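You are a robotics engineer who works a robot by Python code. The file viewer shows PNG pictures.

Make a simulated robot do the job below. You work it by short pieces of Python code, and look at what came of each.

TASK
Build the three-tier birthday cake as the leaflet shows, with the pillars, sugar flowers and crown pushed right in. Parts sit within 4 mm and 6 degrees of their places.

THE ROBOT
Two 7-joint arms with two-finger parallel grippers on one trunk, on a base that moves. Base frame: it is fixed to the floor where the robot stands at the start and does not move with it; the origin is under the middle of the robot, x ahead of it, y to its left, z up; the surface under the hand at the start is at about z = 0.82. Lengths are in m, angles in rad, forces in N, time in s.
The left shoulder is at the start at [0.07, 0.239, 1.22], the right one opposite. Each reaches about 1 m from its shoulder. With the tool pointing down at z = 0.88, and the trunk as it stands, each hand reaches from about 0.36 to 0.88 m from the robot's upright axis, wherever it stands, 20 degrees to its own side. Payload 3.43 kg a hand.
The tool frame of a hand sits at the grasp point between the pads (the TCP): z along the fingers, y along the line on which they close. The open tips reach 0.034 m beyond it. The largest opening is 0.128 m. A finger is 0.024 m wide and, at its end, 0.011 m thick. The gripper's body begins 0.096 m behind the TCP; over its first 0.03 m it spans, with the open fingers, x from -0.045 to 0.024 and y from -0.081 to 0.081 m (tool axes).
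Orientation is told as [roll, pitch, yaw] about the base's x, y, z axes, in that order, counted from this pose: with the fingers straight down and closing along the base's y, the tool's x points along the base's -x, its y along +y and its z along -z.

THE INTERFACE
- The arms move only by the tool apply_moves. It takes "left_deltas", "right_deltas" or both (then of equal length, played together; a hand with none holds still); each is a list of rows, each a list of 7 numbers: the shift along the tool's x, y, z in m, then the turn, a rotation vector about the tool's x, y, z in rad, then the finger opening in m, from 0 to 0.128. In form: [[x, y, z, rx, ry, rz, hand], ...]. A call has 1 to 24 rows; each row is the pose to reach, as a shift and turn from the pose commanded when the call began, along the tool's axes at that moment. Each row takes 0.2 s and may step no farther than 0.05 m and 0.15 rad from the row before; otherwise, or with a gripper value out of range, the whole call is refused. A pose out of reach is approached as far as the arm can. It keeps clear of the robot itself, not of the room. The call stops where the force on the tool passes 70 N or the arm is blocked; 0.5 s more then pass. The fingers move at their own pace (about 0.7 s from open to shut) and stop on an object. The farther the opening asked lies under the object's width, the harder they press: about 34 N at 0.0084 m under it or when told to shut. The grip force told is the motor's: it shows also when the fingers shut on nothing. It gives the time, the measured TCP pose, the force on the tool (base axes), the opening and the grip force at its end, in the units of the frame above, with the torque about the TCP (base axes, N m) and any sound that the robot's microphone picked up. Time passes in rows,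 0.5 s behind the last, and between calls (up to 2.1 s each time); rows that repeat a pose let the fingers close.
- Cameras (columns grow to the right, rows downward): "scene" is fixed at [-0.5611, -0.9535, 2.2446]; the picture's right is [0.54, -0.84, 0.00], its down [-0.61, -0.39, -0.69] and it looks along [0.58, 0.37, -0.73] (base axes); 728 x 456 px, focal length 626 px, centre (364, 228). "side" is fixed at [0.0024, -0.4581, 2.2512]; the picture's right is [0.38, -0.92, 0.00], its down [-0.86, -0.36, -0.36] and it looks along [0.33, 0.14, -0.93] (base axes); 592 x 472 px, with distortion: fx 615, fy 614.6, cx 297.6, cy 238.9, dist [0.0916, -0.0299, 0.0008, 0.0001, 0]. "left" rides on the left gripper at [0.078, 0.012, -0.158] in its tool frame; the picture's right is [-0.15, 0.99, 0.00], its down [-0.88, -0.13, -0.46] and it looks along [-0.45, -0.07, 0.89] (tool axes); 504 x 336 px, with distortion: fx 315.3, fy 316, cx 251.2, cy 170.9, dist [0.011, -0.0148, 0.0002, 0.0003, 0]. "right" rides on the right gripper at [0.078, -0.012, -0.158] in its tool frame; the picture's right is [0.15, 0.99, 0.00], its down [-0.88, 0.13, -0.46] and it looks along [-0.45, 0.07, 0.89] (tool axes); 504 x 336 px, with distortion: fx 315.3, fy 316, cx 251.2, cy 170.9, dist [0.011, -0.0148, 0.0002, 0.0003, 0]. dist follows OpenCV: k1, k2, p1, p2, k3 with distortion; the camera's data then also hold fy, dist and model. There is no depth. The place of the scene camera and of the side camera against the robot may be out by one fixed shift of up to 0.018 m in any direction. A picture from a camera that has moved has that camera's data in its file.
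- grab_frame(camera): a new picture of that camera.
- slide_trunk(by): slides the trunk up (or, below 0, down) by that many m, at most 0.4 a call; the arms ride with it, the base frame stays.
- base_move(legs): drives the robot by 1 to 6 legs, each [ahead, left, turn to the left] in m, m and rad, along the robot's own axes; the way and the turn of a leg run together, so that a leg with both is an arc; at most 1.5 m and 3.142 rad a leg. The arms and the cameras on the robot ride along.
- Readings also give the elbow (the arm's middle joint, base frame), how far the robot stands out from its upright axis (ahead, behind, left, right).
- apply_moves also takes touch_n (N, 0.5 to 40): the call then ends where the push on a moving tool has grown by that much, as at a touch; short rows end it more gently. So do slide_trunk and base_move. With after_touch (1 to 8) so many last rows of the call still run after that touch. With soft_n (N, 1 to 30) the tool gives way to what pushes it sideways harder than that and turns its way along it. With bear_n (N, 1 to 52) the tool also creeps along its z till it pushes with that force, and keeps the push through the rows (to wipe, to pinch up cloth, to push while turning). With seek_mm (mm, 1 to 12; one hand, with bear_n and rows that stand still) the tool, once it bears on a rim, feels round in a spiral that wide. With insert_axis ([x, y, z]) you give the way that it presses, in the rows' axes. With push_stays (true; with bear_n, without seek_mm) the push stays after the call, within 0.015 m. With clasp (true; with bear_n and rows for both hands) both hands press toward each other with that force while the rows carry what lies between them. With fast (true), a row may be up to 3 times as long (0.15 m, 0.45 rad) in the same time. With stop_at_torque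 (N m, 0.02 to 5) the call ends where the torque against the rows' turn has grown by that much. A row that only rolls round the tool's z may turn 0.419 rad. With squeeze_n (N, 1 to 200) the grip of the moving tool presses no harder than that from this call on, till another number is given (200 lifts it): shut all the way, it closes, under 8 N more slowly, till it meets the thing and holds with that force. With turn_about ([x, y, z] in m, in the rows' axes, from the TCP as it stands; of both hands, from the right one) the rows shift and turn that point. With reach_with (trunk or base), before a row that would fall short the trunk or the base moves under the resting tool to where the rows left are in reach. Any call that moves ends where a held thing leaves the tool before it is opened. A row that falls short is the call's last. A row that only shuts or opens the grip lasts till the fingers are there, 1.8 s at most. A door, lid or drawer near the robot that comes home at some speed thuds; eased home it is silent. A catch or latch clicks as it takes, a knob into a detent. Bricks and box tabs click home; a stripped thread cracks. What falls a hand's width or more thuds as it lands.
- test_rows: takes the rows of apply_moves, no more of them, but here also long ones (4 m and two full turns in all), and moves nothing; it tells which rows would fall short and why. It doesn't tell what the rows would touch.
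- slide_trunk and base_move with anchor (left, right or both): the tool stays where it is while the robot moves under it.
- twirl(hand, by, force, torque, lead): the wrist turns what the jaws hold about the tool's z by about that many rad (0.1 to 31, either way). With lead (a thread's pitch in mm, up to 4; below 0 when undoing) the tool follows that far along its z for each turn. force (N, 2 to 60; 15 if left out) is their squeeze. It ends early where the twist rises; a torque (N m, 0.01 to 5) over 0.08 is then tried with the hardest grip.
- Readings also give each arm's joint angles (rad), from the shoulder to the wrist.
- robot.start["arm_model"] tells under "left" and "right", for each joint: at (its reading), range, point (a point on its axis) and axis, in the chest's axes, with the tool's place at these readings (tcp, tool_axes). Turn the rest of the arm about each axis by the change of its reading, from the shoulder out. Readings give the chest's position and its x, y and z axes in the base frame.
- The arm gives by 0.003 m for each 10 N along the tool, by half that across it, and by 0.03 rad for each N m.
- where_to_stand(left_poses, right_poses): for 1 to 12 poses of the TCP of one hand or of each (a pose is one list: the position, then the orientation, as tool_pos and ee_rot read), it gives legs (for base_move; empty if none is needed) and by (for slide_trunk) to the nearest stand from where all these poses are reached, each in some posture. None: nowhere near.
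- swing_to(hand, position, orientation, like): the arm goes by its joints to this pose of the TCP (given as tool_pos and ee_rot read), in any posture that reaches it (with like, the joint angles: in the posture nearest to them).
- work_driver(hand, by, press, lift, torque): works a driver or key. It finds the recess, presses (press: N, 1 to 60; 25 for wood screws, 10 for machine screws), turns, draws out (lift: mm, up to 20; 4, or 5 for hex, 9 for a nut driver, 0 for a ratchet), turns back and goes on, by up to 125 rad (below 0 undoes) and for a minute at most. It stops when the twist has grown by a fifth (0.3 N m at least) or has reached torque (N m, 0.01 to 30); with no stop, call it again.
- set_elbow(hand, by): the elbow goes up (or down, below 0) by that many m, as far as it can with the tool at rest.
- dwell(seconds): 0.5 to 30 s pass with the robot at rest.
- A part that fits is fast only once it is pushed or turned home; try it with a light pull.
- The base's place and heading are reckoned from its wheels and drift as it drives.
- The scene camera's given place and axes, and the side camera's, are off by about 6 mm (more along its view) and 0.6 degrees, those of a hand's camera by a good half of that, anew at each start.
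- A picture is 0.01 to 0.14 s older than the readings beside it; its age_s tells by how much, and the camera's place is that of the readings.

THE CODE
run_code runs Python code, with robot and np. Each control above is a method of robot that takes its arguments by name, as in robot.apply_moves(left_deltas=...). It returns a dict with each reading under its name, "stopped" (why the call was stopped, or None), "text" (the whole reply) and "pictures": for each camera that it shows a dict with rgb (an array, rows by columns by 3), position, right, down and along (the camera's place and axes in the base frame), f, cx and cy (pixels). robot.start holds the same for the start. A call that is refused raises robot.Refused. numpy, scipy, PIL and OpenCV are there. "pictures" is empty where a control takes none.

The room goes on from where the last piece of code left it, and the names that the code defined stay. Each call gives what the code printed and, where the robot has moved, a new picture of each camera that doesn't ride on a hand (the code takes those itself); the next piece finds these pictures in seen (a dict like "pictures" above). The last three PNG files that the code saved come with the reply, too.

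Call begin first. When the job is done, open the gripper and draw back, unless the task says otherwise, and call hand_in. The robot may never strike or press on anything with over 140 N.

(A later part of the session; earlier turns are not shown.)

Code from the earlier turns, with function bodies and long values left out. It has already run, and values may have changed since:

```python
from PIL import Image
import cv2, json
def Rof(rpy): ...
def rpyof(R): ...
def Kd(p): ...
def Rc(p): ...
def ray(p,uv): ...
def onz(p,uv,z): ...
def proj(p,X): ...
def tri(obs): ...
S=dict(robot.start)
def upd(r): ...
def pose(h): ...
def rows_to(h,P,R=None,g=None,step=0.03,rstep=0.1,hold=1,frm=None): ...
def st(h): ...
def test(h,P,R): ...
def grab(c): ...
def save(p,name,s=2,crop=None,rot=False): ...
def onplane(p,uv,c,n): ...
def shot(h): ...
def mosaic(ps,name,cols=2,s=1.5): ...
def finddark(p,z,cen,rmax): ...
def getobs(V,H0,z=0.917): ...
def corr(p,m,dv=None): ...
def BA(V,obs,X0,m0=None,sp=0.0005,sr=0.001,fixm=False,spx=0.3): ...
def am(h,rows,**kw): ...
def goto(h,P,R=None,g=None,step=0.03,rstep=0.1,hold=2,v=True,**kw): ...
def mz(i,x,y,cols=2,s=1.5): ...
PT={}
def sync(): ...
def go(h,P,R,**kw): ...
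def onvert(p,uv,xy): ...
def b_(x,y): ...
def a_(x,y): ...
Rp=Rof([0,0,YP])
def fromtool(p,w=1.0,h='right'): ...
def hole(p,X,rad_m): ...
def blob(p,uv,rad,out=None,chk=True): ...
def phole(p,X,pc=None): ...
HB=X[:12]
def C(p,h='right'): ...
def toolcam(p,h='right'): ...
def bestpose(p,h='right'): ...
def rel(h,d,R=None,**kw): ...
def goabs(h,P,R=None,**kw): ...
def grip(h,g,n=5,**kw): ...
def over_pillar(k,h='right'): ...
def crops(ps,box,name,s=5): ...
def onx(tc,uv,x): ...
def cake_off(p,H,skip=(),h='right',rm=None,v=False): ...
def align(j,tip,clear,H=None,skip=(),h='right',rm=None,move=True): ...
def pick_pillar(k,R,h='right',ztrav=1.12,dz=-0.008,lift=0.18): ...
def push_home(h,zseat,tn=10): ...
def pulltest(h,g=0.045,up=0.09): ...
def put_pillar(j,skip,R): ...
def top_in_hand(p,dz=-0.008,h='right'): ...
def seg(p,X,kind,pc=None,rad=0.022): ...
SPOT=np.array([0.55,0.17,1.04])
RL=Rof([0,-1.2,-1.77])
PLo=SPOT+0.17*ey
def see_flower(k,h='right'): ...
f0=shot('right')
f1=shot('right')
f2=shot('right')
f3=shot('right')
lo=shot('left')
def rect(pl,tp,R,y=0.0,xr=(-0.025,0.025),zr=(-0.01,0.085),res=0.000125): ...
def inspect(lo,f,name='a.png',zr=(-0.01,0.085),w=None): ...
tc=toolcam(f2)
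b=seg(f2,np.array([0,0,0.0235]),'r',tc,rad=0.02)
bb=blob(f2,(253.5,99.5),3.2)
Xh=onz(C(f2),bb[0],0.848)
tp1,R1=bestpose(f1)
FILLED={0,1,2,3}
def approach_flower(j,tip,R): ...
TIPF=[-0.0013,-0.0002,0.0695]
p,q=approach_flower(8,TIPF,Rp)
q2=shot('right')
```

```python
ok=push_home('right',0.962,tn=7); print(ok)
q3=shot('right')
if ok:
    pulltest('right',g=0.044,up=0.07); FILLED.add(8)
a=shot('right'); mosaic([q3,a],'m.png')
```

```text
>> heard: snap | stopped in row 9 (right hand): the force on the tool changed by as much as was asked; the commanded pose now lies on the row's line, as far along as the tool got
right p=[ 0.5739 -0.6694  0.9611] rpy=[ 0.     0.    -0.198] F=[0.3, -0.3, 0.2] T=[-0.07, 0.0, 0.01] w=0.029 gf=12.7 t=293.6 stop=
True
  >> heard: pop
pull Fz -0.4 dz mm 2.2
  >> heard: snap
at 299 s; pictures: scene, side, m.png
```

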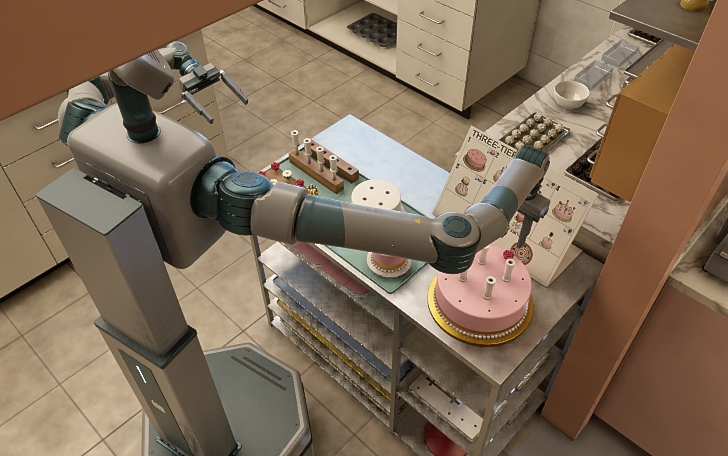

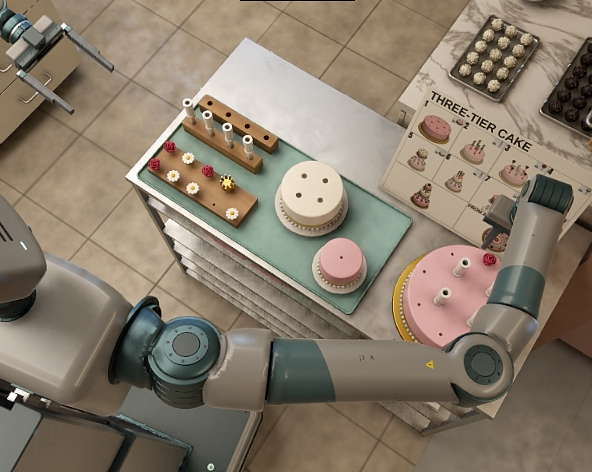

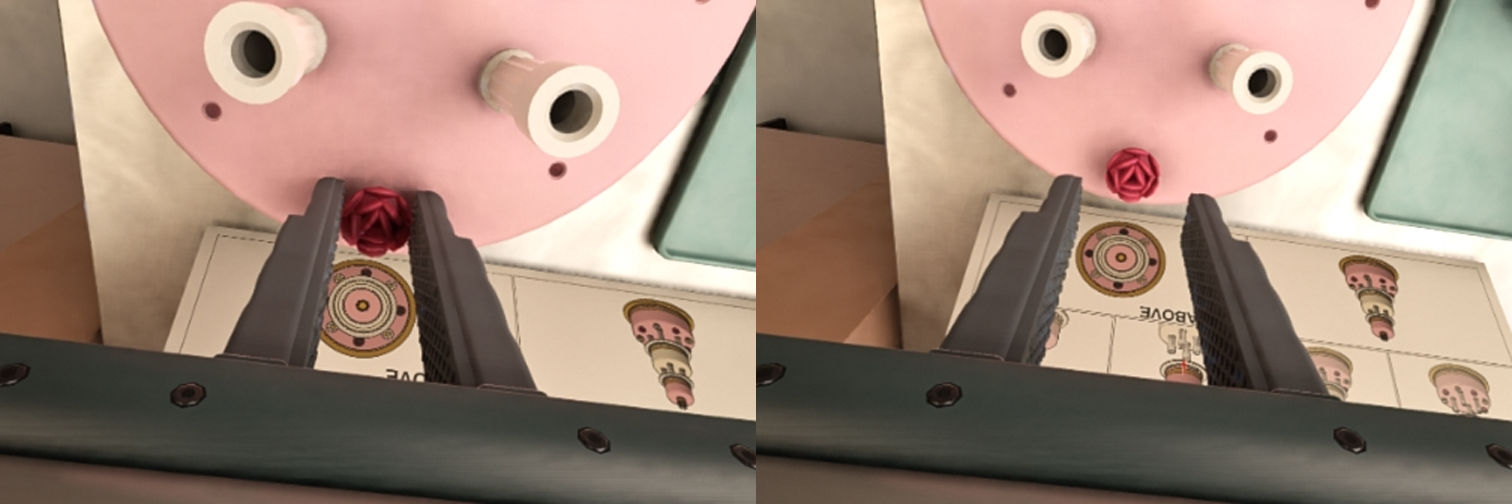

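```python
def pick_flower(k,g=0.044,zg=0.894,R=None):
    R=Rp if R is None else R
    goabs('right',np.r_[pose('right')[0][:2],1.09],g=g)
    goabs('right',np.r_[PT[k][:2],1.07],R,g=g,step=0.04,rstep=0.12)
    goabs('right',np.r_[PT[k][:2],0.94])
    X,tp,p0=see_flower(k); assert np.linalg.norm((X-PT[k])[:2])<0.004
    rel('right',np.r_[(X-tp)[:2],zg-tp[2]],step=0.01)
    X,tp,p=see_flower(k); d=np.r_[(X-tp)[:2],zg-tp[2]]; assert np.linalg.norm(d)<0.005
    if np.linalg.norm(d)>0.0008: rel('right',d)
    grip('right',0.0,n=8,squeeze_n=15); f1=shot('right'); print(st('right')); assert 0.024<S['right_width']<0.033
    zt=bestpose(f1)[0][2]
    rel('right',[0,0,0.035],step=0.006,hold=0); rel('right',[0,0,0.06],step=0.02); f2=shot('right')
    tc=toolcam(f1); zh=zt-PT[k][2]; b=seg(f1,np.array([0,0,zh]),k[0],tc,rad=0.02 if k[0]=='r' else 0.01); hd=onz(tc,b[0],zh)
    print('head in hand',np.round(hd*1000,1),'zt',round(zt,4))
    return hd,zt,f1,f2
def put_flower(j,tip,R,g=0.044):
    p,q=approach_flower(j,tip,R)
    r=rel('right',[0,0,-0.013],step=0.0015,touch_n=2.5); print(st('right')[:130]); q2=shot('right')
    if r['stopped']: return False,[p,q,q2]
    ok=push_home('right',0.922+tip[2]-0.030,tn=7); q3=shot('right')
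    if not ok: return False,[p,q,q3]
    grip('right',g); rel('right',[0,0,0.07],step=0.015); FILLED.add(j)
    return True,[q,q3,shot('right')]
IM=[]
for k,j,g in(('rC',6,0.040),('rB',10,0.044),('rD',4,0.044)):
    hd,zt,f1,f2=pick_flower(k,g)
    ok,ims=put_flower(j,[hd[0]-0.0005,-0.0002,zt-0.825],Rp); print(k,ok); IM+=ims
    if not ok: break
mosaic(IM,'m.png',3,1)
```

```text
rC dia 0.0288 seen-model [-0.  -0.8  0. ] d mm [  0.7   0.3 -67.7]
rC dia 0.0289 seen-model [ 0.2 -0.8  0. ] d mm [  0.5  -0.5 -23.4]
right p=[0.5577 0.0302 0.8949] rpy=[ 0.003  0.    -0.197] F=[0.0, -0.3, 0.2] T=[-0.01, 0.0, 0.03] w=0.0288 gf=13.2 t=312.2 stop=None
head in hand [-1.  -0.1 23.7] zt 0.8945
6 [-0.3  0.6  0. ]
10 [-0.4  0.6  0. ]
n 0 off [-0.2  0.4  0. ] d [-2.2  0.7 -3.6]
n 0 off [-0.2  0.4  0. ] d [0.7 0.5 0.1]
n 0 off [-0.2  0.4  0. ] d [ 0.2 -0.6  1.3]
  >> stopped in row 8 (right hand): the force on the tool changed by as much as was asked; the commanded pose now lies on the row's line, as far along as the tool got
right p=[ 0.4946 -0.5473  0.9884] rpy=[ 0.001  0.    -0.197] F=[0.5, -0.9, -0.4] T=[-0.08, 0.0, 0.02] w=0.0288 gf=13.7 t=329.1 sto
rC False
at 329 s; pictures: scene, side, m.png
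```

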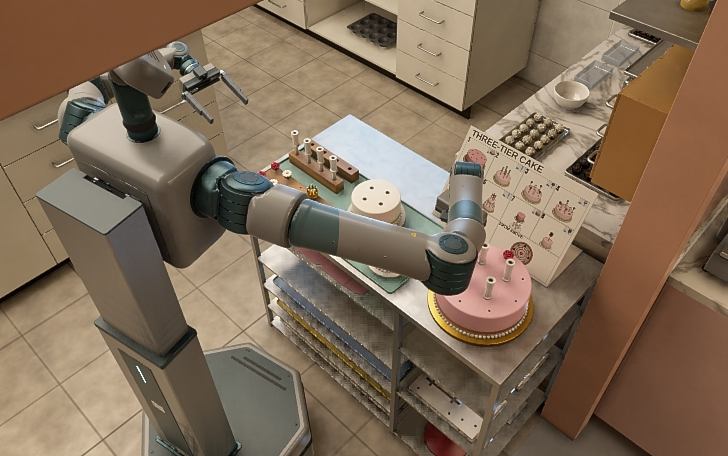

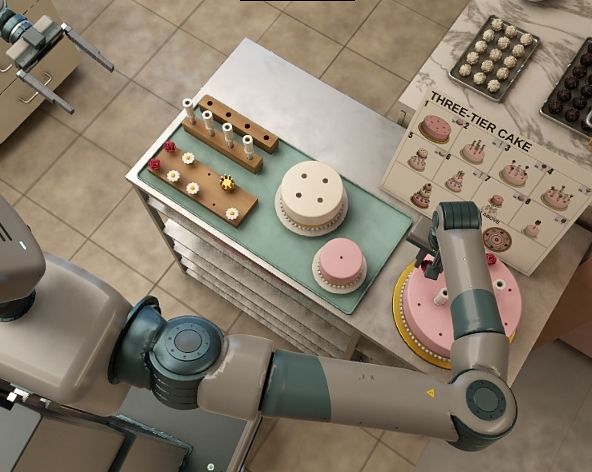

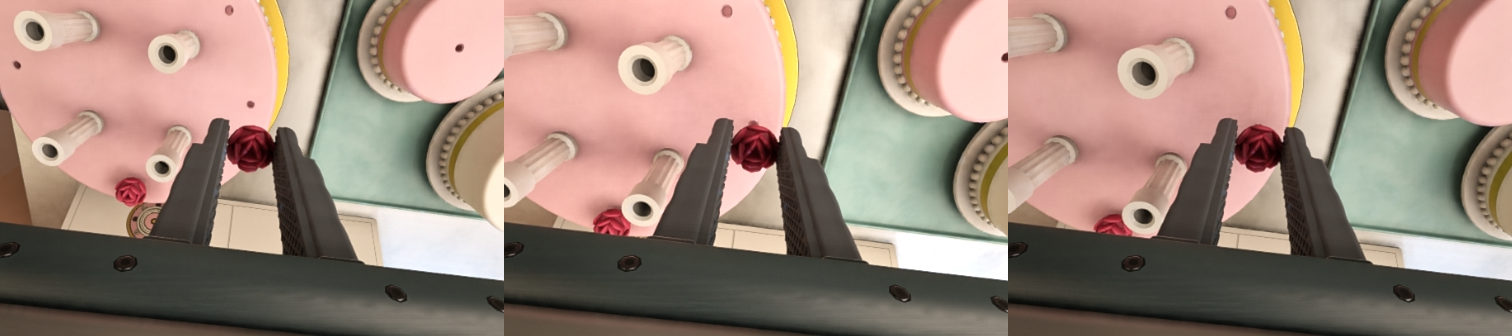

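```python
r=rel('right',[0,0,-0.006],step=0.001,touch_n=3.5); print(st('right')[:130])
q=shot('right'); crops([f2,ims[1],ims[2],q],(212,100,292,200),'b.png',5)
```

```text
>> stopped in row 3 (right hand): the force on the tool changed by as much as was asked; the commanded pose now lies on the row's line, as far along as the tool got
right p=[ 0.4951 -0.5458  0.9874] rpy=[-0.003 -0.002 -0.199] F=[-0.4, -1.6, 0.3] T=[-0.14, 0.03, -0.02] w=0.0288 gf=13.2 t=330.3 s
at 330 s; pictures: scene, side, b.png
```

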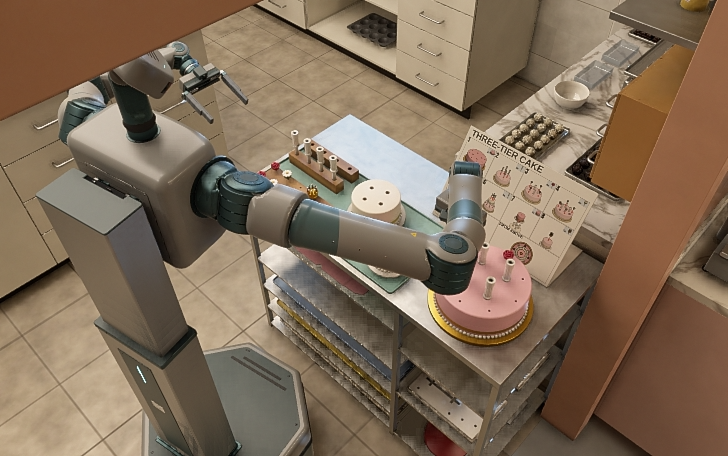

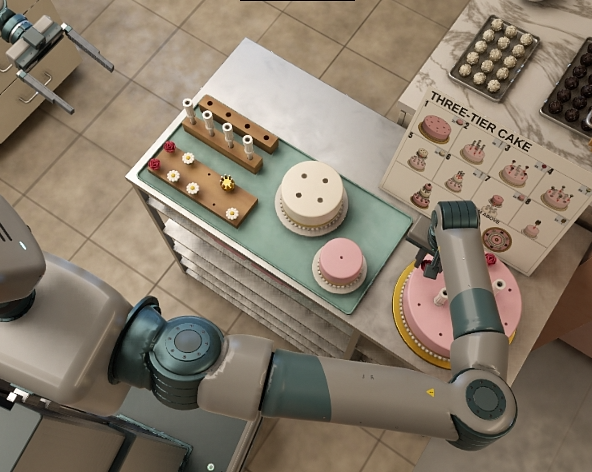

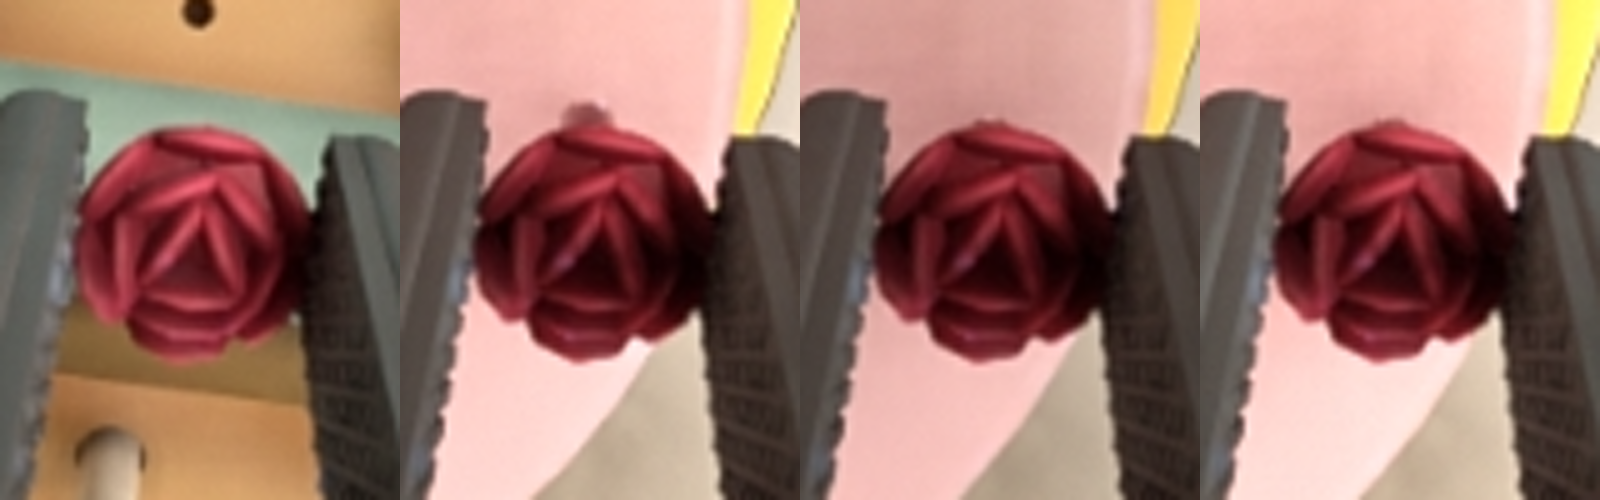

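```python
rel('right',[0,-0.0017,0.0005]); print(st('right')[:130])
r=rel('right',[0,0,-0.006],step=0.001,touch_n=3.5); print(st('right')[:130])
if not r['stopped']:
    ok=push_home('right',0.9615,tn=7); print(ok)
    if ok: grip('right',0.044); rel('right',[0,0,0.07],step=0.015); FILLED.add(6)
save(shot('right'),'a.png',2)
```

```text
right p=[ 0.4957 -0.548   0.9879] rpy=[ 0.001 -0.002 -0.199] F=[1.0, 0.2, 0.2] T=[0.0, -0.02, 0.01] w=0.0288 gf=12.9 t=331.1 stop=
right p=[ 0.4943 -0.5484  0.9821] rpy=[-0.001  0.    -0.199] F=[0.1, -0.1, -0.4] T=[0.04, 0.01, -0.02] w=0.0288 gf=13.4 t=333.0 st
  >> heard: snap | stopped in row 8 (right hand): the force on the tool changed by as much as was asked; the commanded pose now lies on the row's line, as far along as the tool got
right p=[ 0.4952 -0.5473  0.9606] rpy=[-0.005 -0.002 -0.197] F=[2.8, -0.2, -1.2] T=[-0.05, 0.0, 0.02] w=0.0288 gf=13.1 t=336.4 sto
True
at 339 s; pictures: scene, side, a.png
```

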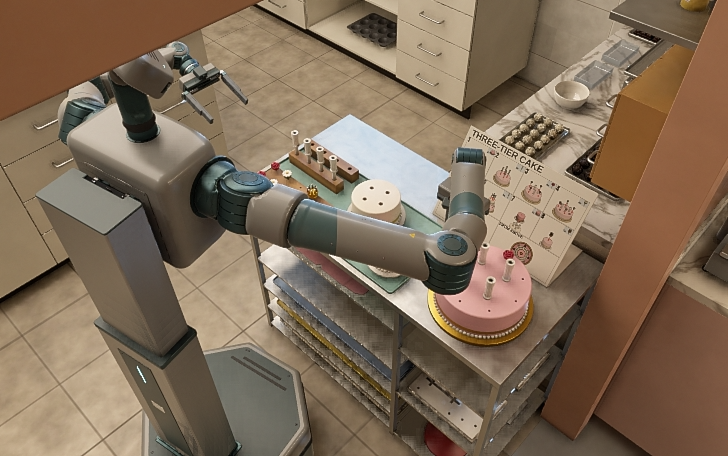

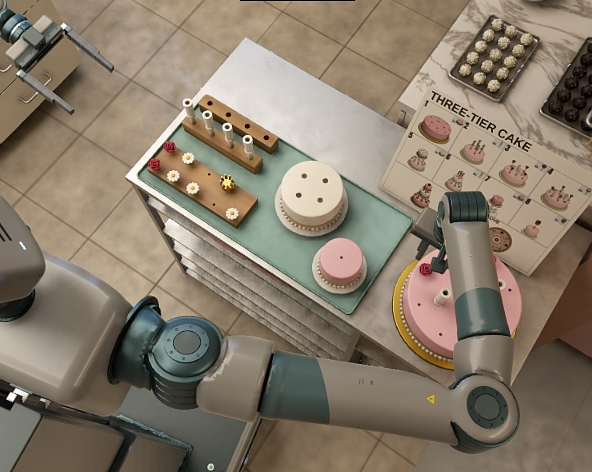

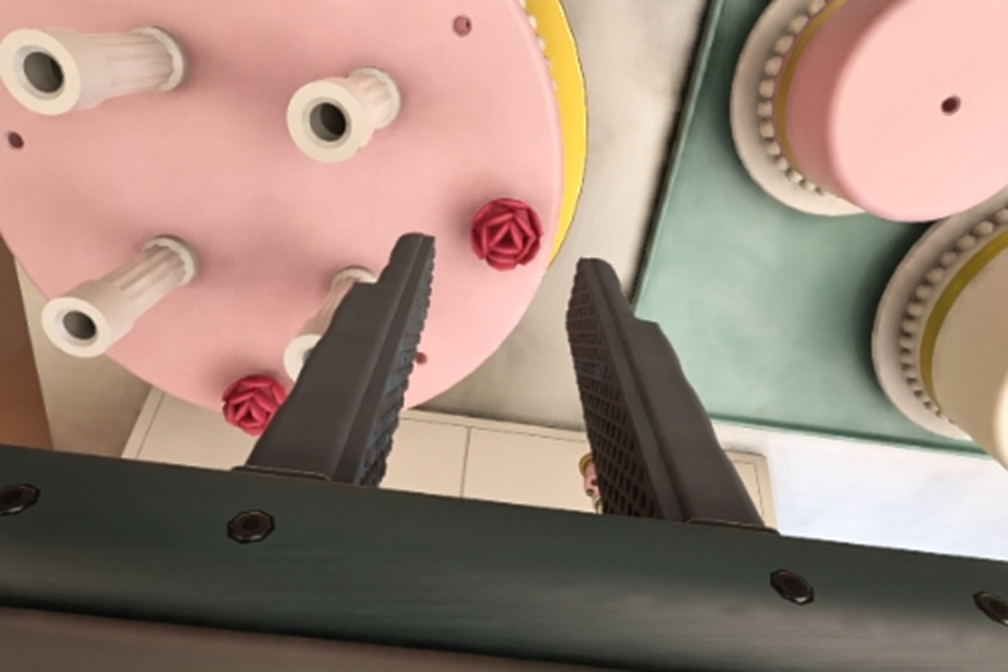

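```python
def see_hole(p,X,r_=0.0036,h='right'):
    pc=C(p,h); s=315/((X-pc['position'])@pc['along']); b=blob(p,proj(pc,X),r_*s,out=r_*s+3,chk=False)
    Y=onz(pc,b[0],X[2]); return Y,b[1]/s
def approach_flower(j,tip,R,H=None,ztr=1.11):
    X=HB[j] if H is None else H
    goabs('right',np.r_[pose('right')[0][:2],ztr])
    goabs('right',np.r_[X[:2],ztr],R,step=0.04,rstep=0.12)
    goabs('right',X+[0,0,0.027]-R@np.array(tip),step=0.02)
    for it in range(4):
        q=shot('right'); Y,dia=see_hole(q,X); tp,Rr=bestpose(q)
        assert 0.0055<dia<0.0095 and np.linalg.norm(Y-X)<0.004,(dia,Y-X)
        d=Y+[0,0,0.026]-(tp+Rr@np.array(tip)); print('dia',round(dia,4),'off',np.round((Y-X)*1000,1),'d',np.round(d*1000,1))
        if np.linalg.norm(d[:2])<0.0007: break
        rel('right',d*[0.85,0.85,0.5])
    rel('right',[0,0,-0.021+d[2]],step=0.005,hold=1)
    return q,shot('right')
def put_flower(j,tip,R,g=0.044,H=None,ztr=1.11):
    X=HB[j] if H is None else H
    p,q=approach_flower(j,tip,R,H,ztr); zin=X[2]+tip[2]-0.009
    for it in range(3):
        r=rel('right',[0,0,min(zin-pose('right')[0][2],-0.003)],step=0.0015,touch_n=2.5); print(st('right')[:130])
        if not r['stopped']: break
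        upd(robot.dwell(seconds=0.6)); T=np.array(S['right_torque']); F=np.array([-T[1],T[0]])/tip[2]; print('F lat',F,S['right_ft_force'])
        if np.linalg.norm(F)<0.6: break
        rel('right',np.r_[F/np.linalg.norm(F)*0.0012,0.0005])
    q2=shot('right')
    if r['stopped']: return False,[p,q,q2]
    ok=push_home('right',X[2]+tip[2]-0.030,tn=7); q3=shot('right')
    if not ok: return False,[p,q,q3]
    grip('right',g); rel('right',[0,0,0.07],step=0.015); FILLED.add(j)
    return True,[p,q3,shot('right')]
IM=[]
for k,j,g in(('rB',10,0.044),('rD',4,0.044)):
    hd,zt,f1,f2=pick_flower(k,g)
    ok,ims=put_flower(j,[hd[0]-0.0003,-0.0002,zt-0.825],Rp); print(k,ok); IM+=ims
    if not ok: break
mosaic(IM,'m.png',3,1)
```

```text
rB dia 0.0293 seen-model [ 1.2 -0.3  0. ] d mm [  0.2  -0.5 -68.7]
rB dia 0.0292 seen-model [-0.5  0.6  0. ] d mm [ -0.5  -0.7 -21.1]
right p=[0.5226 0.159  0.8951] rpy=[ 0.004  0.004 -0.198] F=[-0.8, -0.2, 0.5] T=[-0.02, -0.01, 0.03] w=0.0291 gf=13.5 t=353.5 stop=None
head in hand [ 0.4 -1.  24.1] zt 0.895
Traceback (most recent call last):
  File "code39", line 20, in put_flower
    p,q=approach_flower(j,tip,R,H,ztr); zin=X[2]+tip[2]-0.009
        ~~~~~~~~~~~~~~~^^^^^^^^^^^^^^^
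  File "code39", line 8, in approach_flower
    goabs('right',np.r_[X[:2],ztr],R,step=0.04,rstep=0.12)
    ~~~~~^^^^^^^^^^^^^^^^^^^^^^^^^^^^^^^^^^^^^^^^^^^^^^^^^
  File "code22", line 5, in goabs
    kw.setdefault('v',False); go(h,np.array(P,float),CMD[h][1] if R is None else R,**kw)
                              ~~^^^^^^^^^^^^^^^^^^^^^^^^^^^^^^^^^^^^^^^^^^^^^^^^^^^^^^^^
  File "code15", line 5, in go
    if 'every row' not in t: raise Exception(t)
                             ^^^^^^^^^^^^^^^^^^
Exception: right hand would fall short: row 1 (row 1: joint 7 at its end (1 is at the shoulder); short by 0.026 m and 0.017 rad; another posture of the arm reaches the last pose; with reach_with the robot looks for a place from which the rows are in reach)
at 359 s; pictures: scene, side
```

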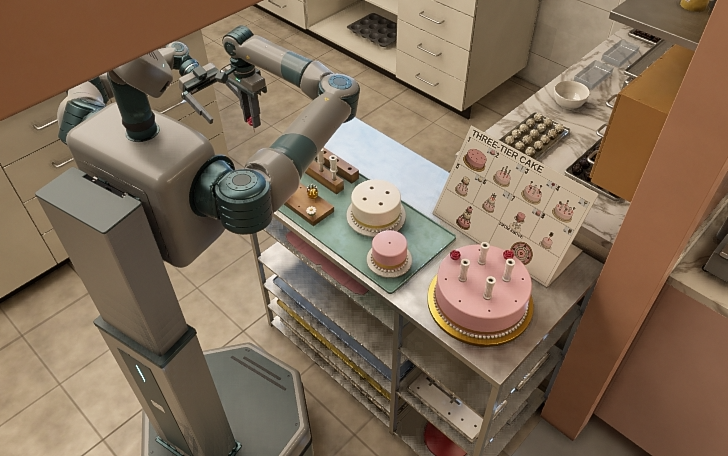

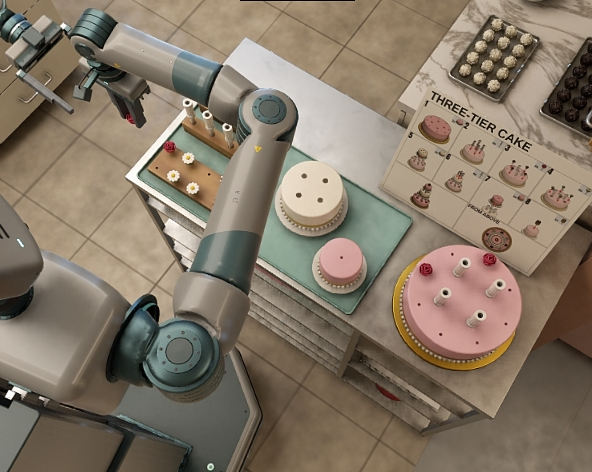

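```python
IM=[]
ok,ims=put_flower(10,[hd[0]-0.0003,-0.0003,zt-0.825],Rof([0,0,-0.42])); print(ok); IM+=ims
if ok:
    hd,zt,f1,f2=pick_flower('rD',0.044)
    ok,ims=put_flower(4,[hd[0]-0.0003,-0.0003,zt-0.825],Rof([0,0,-0.3])); print(ok); IM+=ims
mosaic(IM,'m.png',3,1)
```

```text
dia 0.0065 off [-0.9 -0.1  0. ] d [ 1.   1.6 -1.3]
dia 0.0066 off [ 0.4 -0.2  0. ] d [ 0.2  0.3 -1. ]
  >> stopped in row 5 (right hand): the force on the tool changed by as much as was asked; the commanded pose now lies on the row's line, as far along as the tool got
right p=[ 0.4529 -0.7467  0.9926] rpy=[ 0.006  0.005 -0.419] F=[-1.3, 0.7, 0.5] T=[-0.03, 0.08, 0.0] w=0.0291 gf=13.5 t=372.2 stop
F lat [-0.4285  0.5714] [-0.2, 0.5, -0.2]
  >> stopped in row 4 (right hand): the force on the tool changed by as much as was asked; the commanded pose now lies on the row's line, as far along as the tool got
right p=[ 0.4517 -0.7463  0.9913] rpy=[ 0.005  0.004 -0.42 ] F=[-0.4, -1.2, 1.5] T=[-0.06, 0.04, 0.0] w=0.0291 gf=12.9 t=374.8 sto
F lat [-0.857  -0.7142] [-0.6, -1.2, 0.3]
  >> stopped in row 4 (right hand): the force on the tool changed by as much as was asked; the commanded pose now lies on the row's line, as far along as the tool got
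right p=[ 0.451  -0.7477  0.9908] rpy=[ 0.005  0.006 -0.416] F=[-0.3, -1.0, 0.1] T=[-0.03, 0.0, 0.0] w=0.0291 gf=12.7 t=377.4 stop
F lat [ 0.2857 -0.4285] [-0.4, -1.1, -0.6]
False
at 378 s; pictures: scene, side, m.png
```

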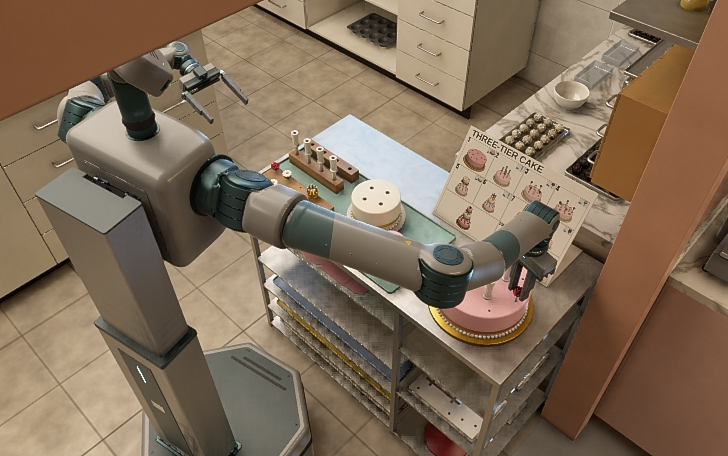

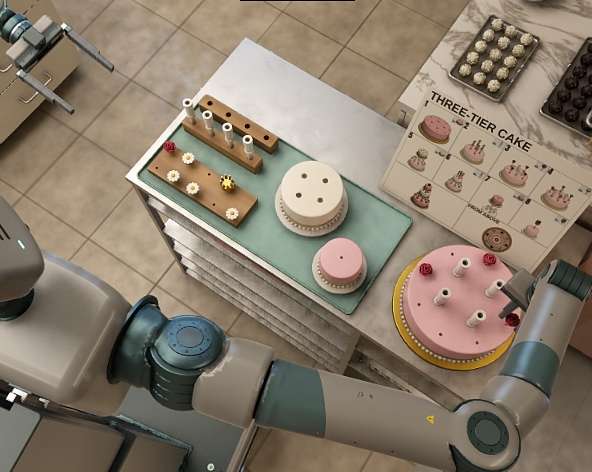

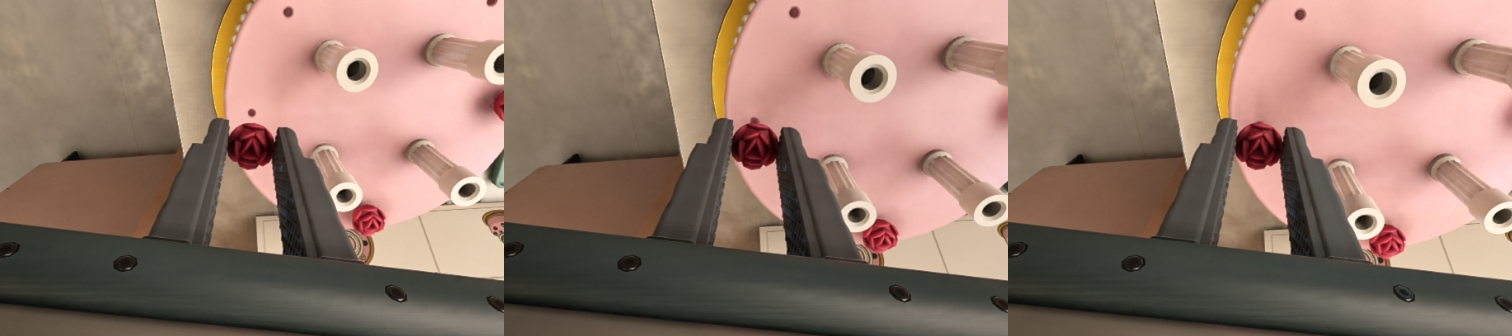

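```python
fa=shot('right')
rel('right',[0,0,0.025],step=0.005); fb=shot('right')
goabs('right',np.r_[pose('right')[0][:2],1.11]); goabs('right',SPOT+[0,0,0.06],Rp,step=0.04); goabs('right',SPOT); fc=shot('right'); lo=shot('left')
inspect(lo,fc); crops([f3,f1,f2,fa,fb,fc],(212,100,292,200),'b.png',3)
tc=toolcam(fa)
for f in(f1,fa,fb): b=seg(f,np.array([0,0,0.024]),'r',tc,rad=0.02); print(onz(tc,b[0],0.024),b[1])
```

```text
[ 0.0004 -0.001   0.024 ] 0.02904417483689746
[ 0.0003 -0.0006  0.024 ] 0.028651027919810435
[ 0.0002 -0.0005  0.024 ] 0.028314474914448495
at 391 s; pictures: scene, side, a.png, b.png
```

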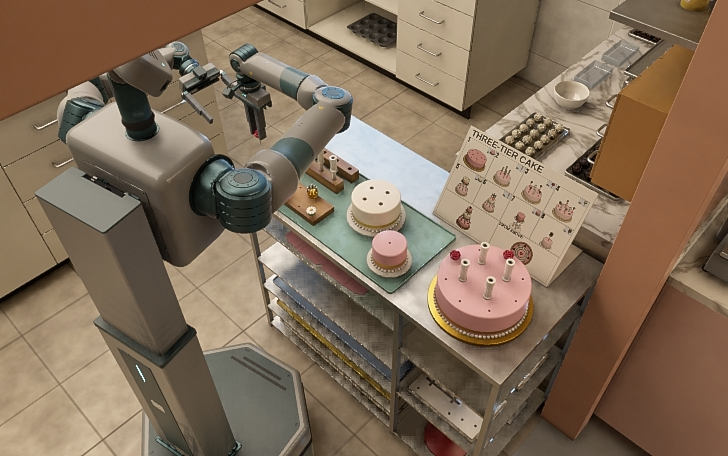

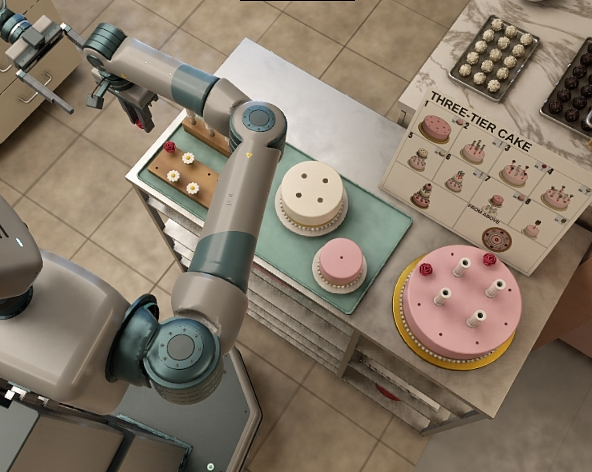

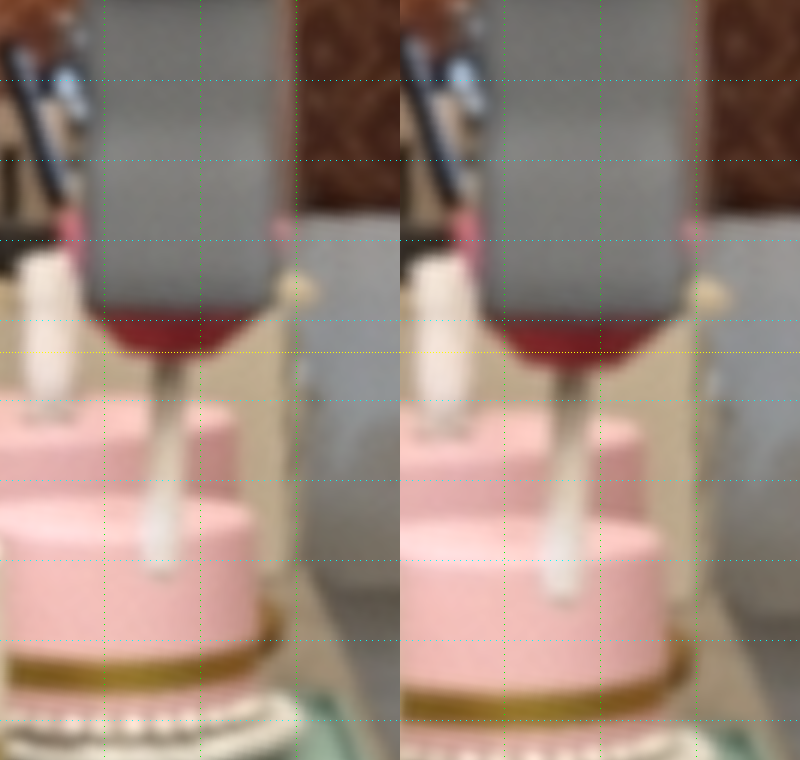

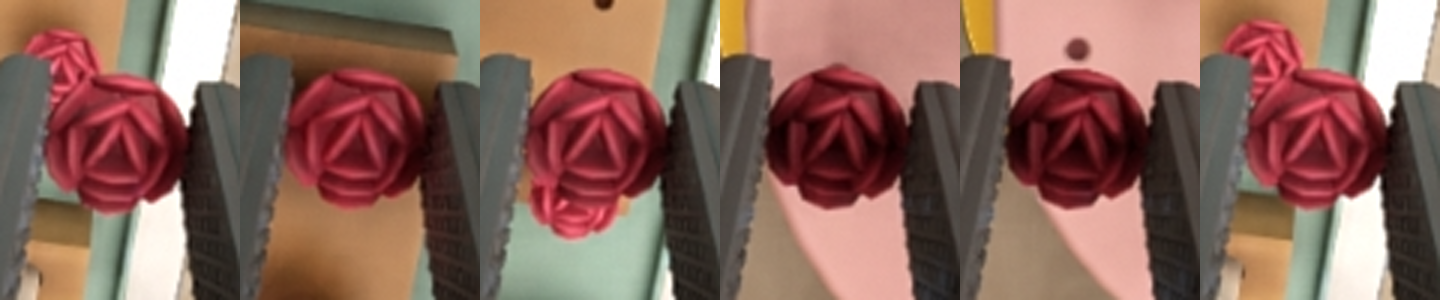

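```python
def rackhole(k,f1,f2):
    Y,dia=see_hole(f2,np.r_[PT[k][:2],0.848],0.003); tp1,R1=bestpose(f1); return np.round(R1.T@(Y-tp1)*1000,1),round(dia,4)
print(rackhole('rB',f1,f2))
ok,ims=put_flower(10,[-0.0017,-0.0003,0.0702],Rof([0,0,-0.42])); print(ok)
mosaic(ims,'m.png',3,1)
def pick_inspect(k,g=0.044):
    hd,zt,f1,f2=pick_flower(k,g); print('rack hole',rackhole(k,f1,f2))
    goabs('right',np.r_[pose('right')[0][:2],1.06]); goabs('right',SPOT+[0,0,0.02]); goabs('right',SPOT); fc=shot('right'); lo=shot('left'); inspect(lo,fc)
    return hd,zt,f1,f2
if ok: hd,zt,f1,f2=pick_inspect('rD')
```

```text
(array([-2.2,  0.1, 47. ]), np.float64(0.006))
dia 0.0065 off [1. 0. 0.] d [ 1.6 -1.5 -0.7]
dia 0.0065 off [1.5 1.5 0. ] d [-1.1  0.   0.2]
dia 0.0066 off [0.3 0.4 0. ] d [ 0.  -0.1 -1.1]
right p=[ 0.4496 -0.7468  0.9824] rpy=[ 0.    -0.004 -0.427] F=[-1.2, -0.5, 1.1] T=[-0.06, 0.1, -0.02] w=0.0291 gf=12.7 t=407.2 st
  >> heard: snap | stopped in row 9 (right hand): the force on the tool changed by as much as was asked; the commanded pose now lies on the row's line, as far along as the tool got
right p=[ 0.4505 -0.7474  0.9628] rpy=[ 0.    -0.007 -0.428] F=[1.3, 0.6, -0.2] T=[-0.01, 0.01, 0.03] w=0.029 gf=12.4 t=410.7 stop
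True
rD dia 0.0289 seen-model [ 0.5 -0.5  0. ] d mm [  2.4  -1.  -69.3]
rD dia 0.0289 seen-model [-0.3 -0.4  0. ] d mm [ -0.6   0.3 -23.5]
right p=[0.582  0.1462 0.8948] rpy=[-0.002  0.005 -0.199] F=[-0.1, 0.1, 0.4] T=[-0.03, 0.02, -0.02] w=0.0293 gf=13.6 t=426.9 stop=None
head in hand [-1.3 -0.8 24.5] zt 0.895
rack hole (array([-0.8,  1.6, 47. ]), np.float64(0.0062))
at 435 s; pictures: scene, side, m.png, a.png
```

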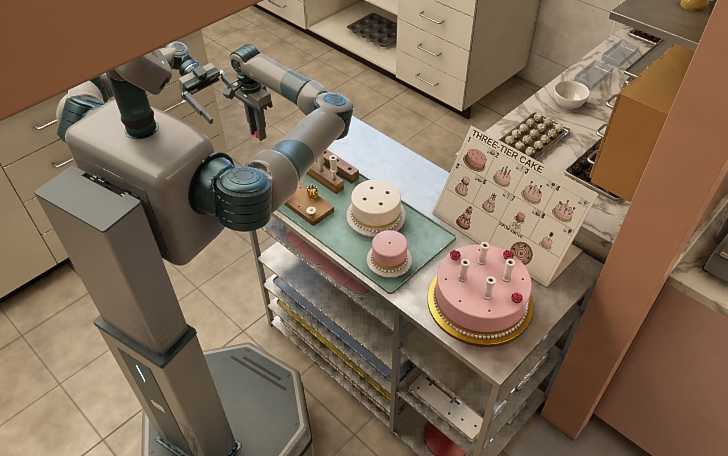

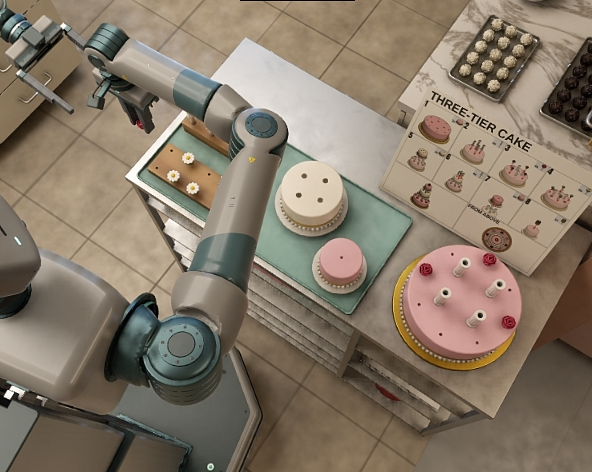

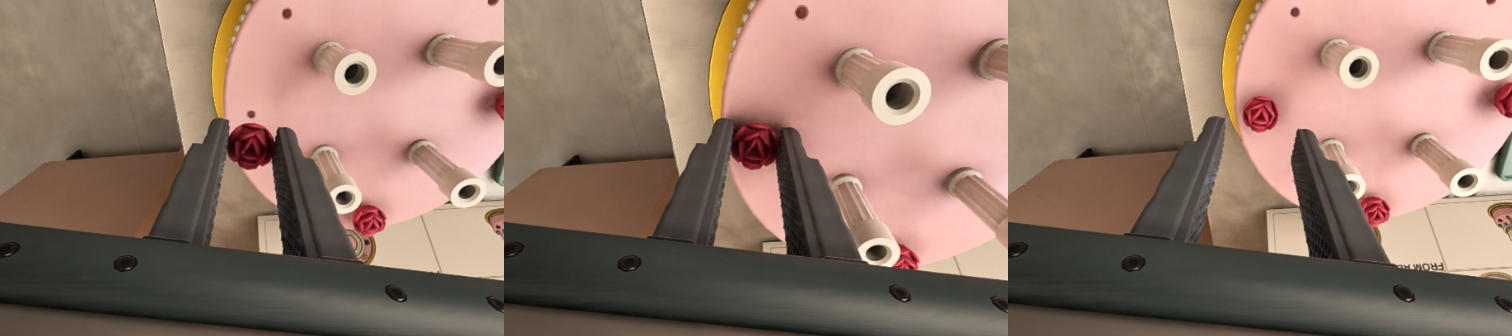

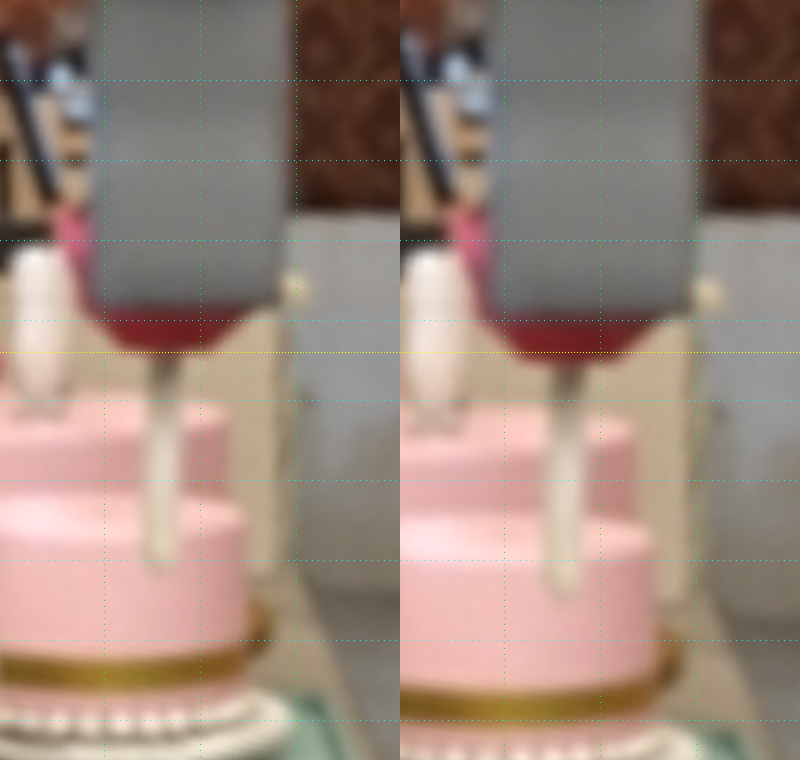

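```python
ok,ims=put_flower(4,[-0.0027,-0.0002,0.0700],Rof([0,0,-0.25])); print(ok)
mosaic(ims,'m.png',3,1)
if ok:
    hd,zt,f1,f2=pick_inspect('dA'); crops([f1,f2],(202,90,302,200),'b.png',5)
```

```text
dia 0.0065 off [1.  0.2 0. ] d [ 1.6  0.7 -1.3]
dia 0.0066 off [-0.1  0.3  0. ] d [-0.5 -0.3  0.3]
  >> stopped in row 7 (right hand): the force on the tool changed by as much as was asked; the commanded pose now lies on the row's line, as far along as the tool got
right p=[ 0.3727 -0.6254  0.9909] rpy=[ 0.     0.005 -0.245] F=[-0.6, -0.8, -0.3] T=[-0.03, 0.01, -0.01] w=0.0293 gf=13.3 t=447.6 
F lat [-0.5714 -0.4286] [-0.7, -1.5, 0.4]
  >> stopped in row 4 (right hand): the force on the tool changed by as much as was asked; the commanded pose now lies on the row's line, as far along as the tool got
right p=[ 0.3735 -0.6248  0.9885] rpy=[ 0.     0.005 -0.245] F=[0.3, -1.5, -1.1] T=[-0.06, 0.0, 0.01] w=0.0293 gf=13.3 t=450.2 sto
F lat [-0.1429 -0.8571] [-0.9, -1.6, -0.3]
right p=[ 0.374  -0.6265  0.9824] rpy=[ 0.002  0.005 -0.245] F=[0.0, 0.2, 0.2] T=[0.0, -0.02, -0.02] w=0.0293 gf=13.0 t=453.4 stop
  >> heard: snap | stopped in row 8 (right hand): the force on the tool changed by as much as was asked; the commanded pose now lies on the row's line, as far along as the tool got
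right p=[ 0.372  -0.6254  0.9619] rpy=[ 0.     0.003 -0.245] F=[2.1, 0.6, 0.6] T=[-0.06, -0.02, 0.01] w=0.0291 gf=12.7 t=456.6 sto
True
dA dia 0.0088 seen-model [-0.4 -0.2  0. ] d mm [ -2.3  -0.1 -64.2]
dA dia 0.008 seen-model [-0.2  0.7  0. ] d mm [ -0.    0.4 -18.1]
right p=[ 0.4754 -0.0767  0.8936] rpy=[ 0.001 -0.002 -0.201] F=[0.8, 0.8, 0.6] T=[0.0, 0.0, 0.02] w=0.0293 gf=13.0 t=471.8 stop=None
head in hand [-0.8  0.4 16.9] zt 0.8938
rack hole (array([-1.8,  0.3, 45.8]), np.float64(0.0063))
at 480 s; pictures: scene, side, m.png, a.png, b.png
```

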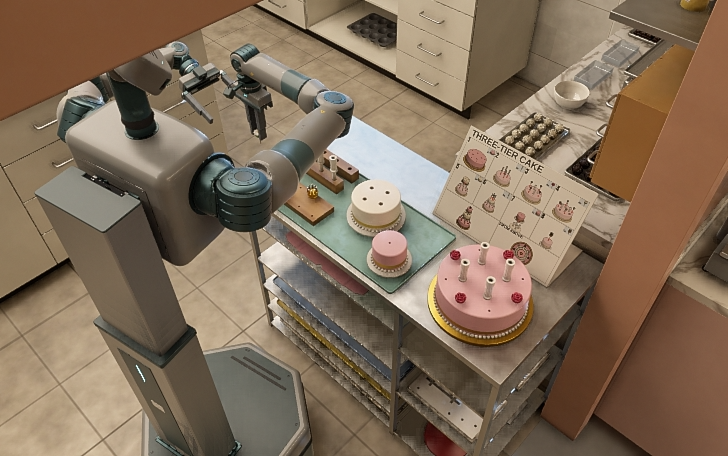

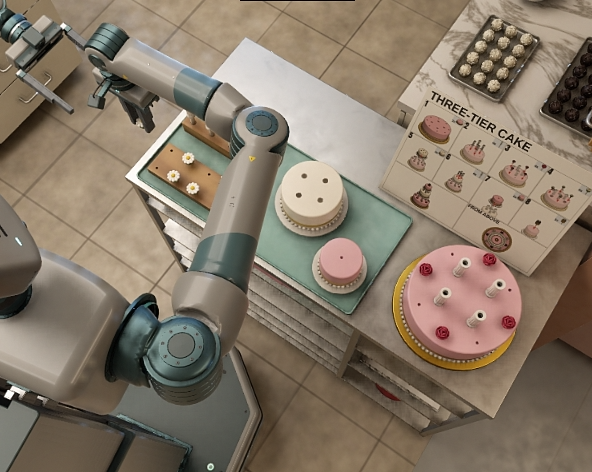

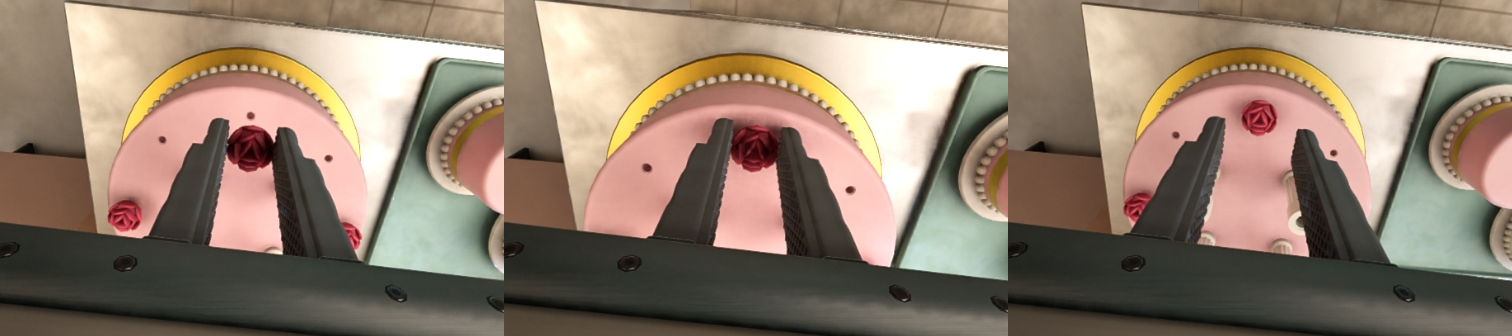

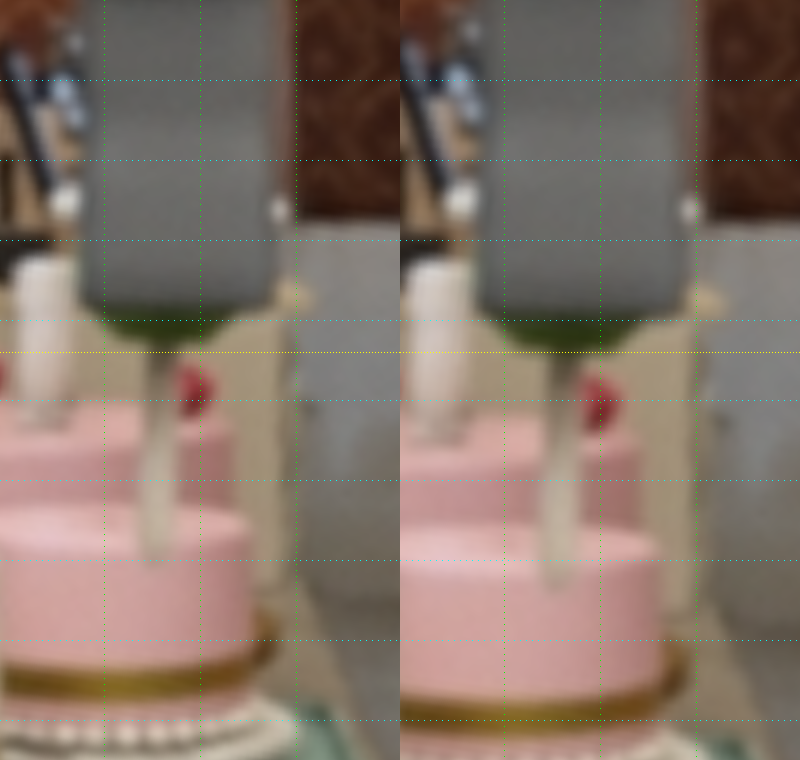

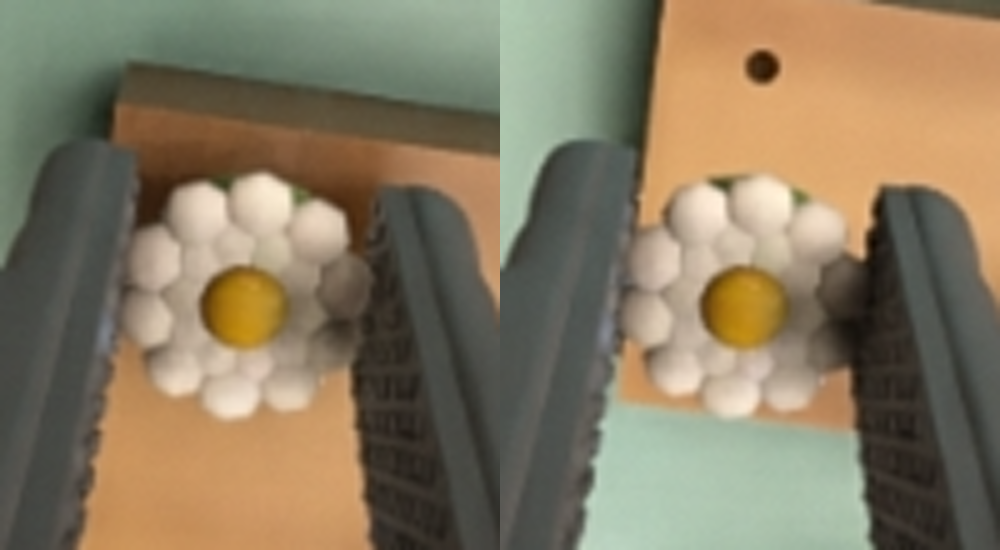

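```python
ok,ims=put_flower(5,[-0.0021,0.0003,0.069],Rof([0,0,-1.01])); print(ok)
mosaic(ims,'m.png',3,1)
if ok: hd,zt,f1,f2=pick_inspect('dB')
```

```text
dia 0.0069 off [0.9 0.7 0. ] d [ 0.2 -0.6  0. ]
  >> stopped in row 12 (right hand): the force on the tool changed by as much as was asked; the commanded pose now lies on the row's line, as far along as the tool got
right p=[ 0.4189 -0.5595  0.9814] rpy=[-0.002  0.    -1.007] F=[0.2, -1.5, -0.6] T=[-0.06, 0.0, 0.02] w=0.0291 gf=13.0 t=494.1 sto
F lat [ 0.2899 -0.8696] [0.9, 0.0, 0.0]
right p=[ 0.4192 -0.5604  0.9793] rpy=[-0.002  0.001 -1.007] F=[-0.9, 0.1, -0.6] T=[0.0, 0.0, -0.02] w=0.0291 gf=13.6 t=496.6 stop
  >> heard: snap | stopped in row 8 (right hand): the force on the tool changed by as much as was asked; the commanded pose now lies on the row's line, as far along as the tool got
right p=[ 0.42   -0.5613  0.961 ] rpy=[-0.002  0.003 -1.006] F=[0.7, 0.1, 0.2] T=[0.02, 0.11, 0.04] w=0.0291 gf=12.9 t=499.8 stop=
True
dB dia 0.0088 seen-model [-0.7 -1.1  0. ] d mm [ -1.1  -0.7 -62.1]
dB dia 0.0086 seen-model [-0.   0.3  0. ] d mm [  0.3   0.6 -16.9]
right p=[0.4993 0.0397 0.8917] rpy=[-0.013 -0.002 -0.204] F=[0.0, -0.5, 0.5] T=[-0.07, 0.05, -0.01] w=0.0299 gf=13.3 t=514.8 stop=None
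head in hand [-2.1 -0.6 15.6] zt 0.8924
rack hole (array([-1.2,  2.2, 44.4]), np.float64(0.0063))
at 523 s; pictures: scene, side, m.png, a.png
```

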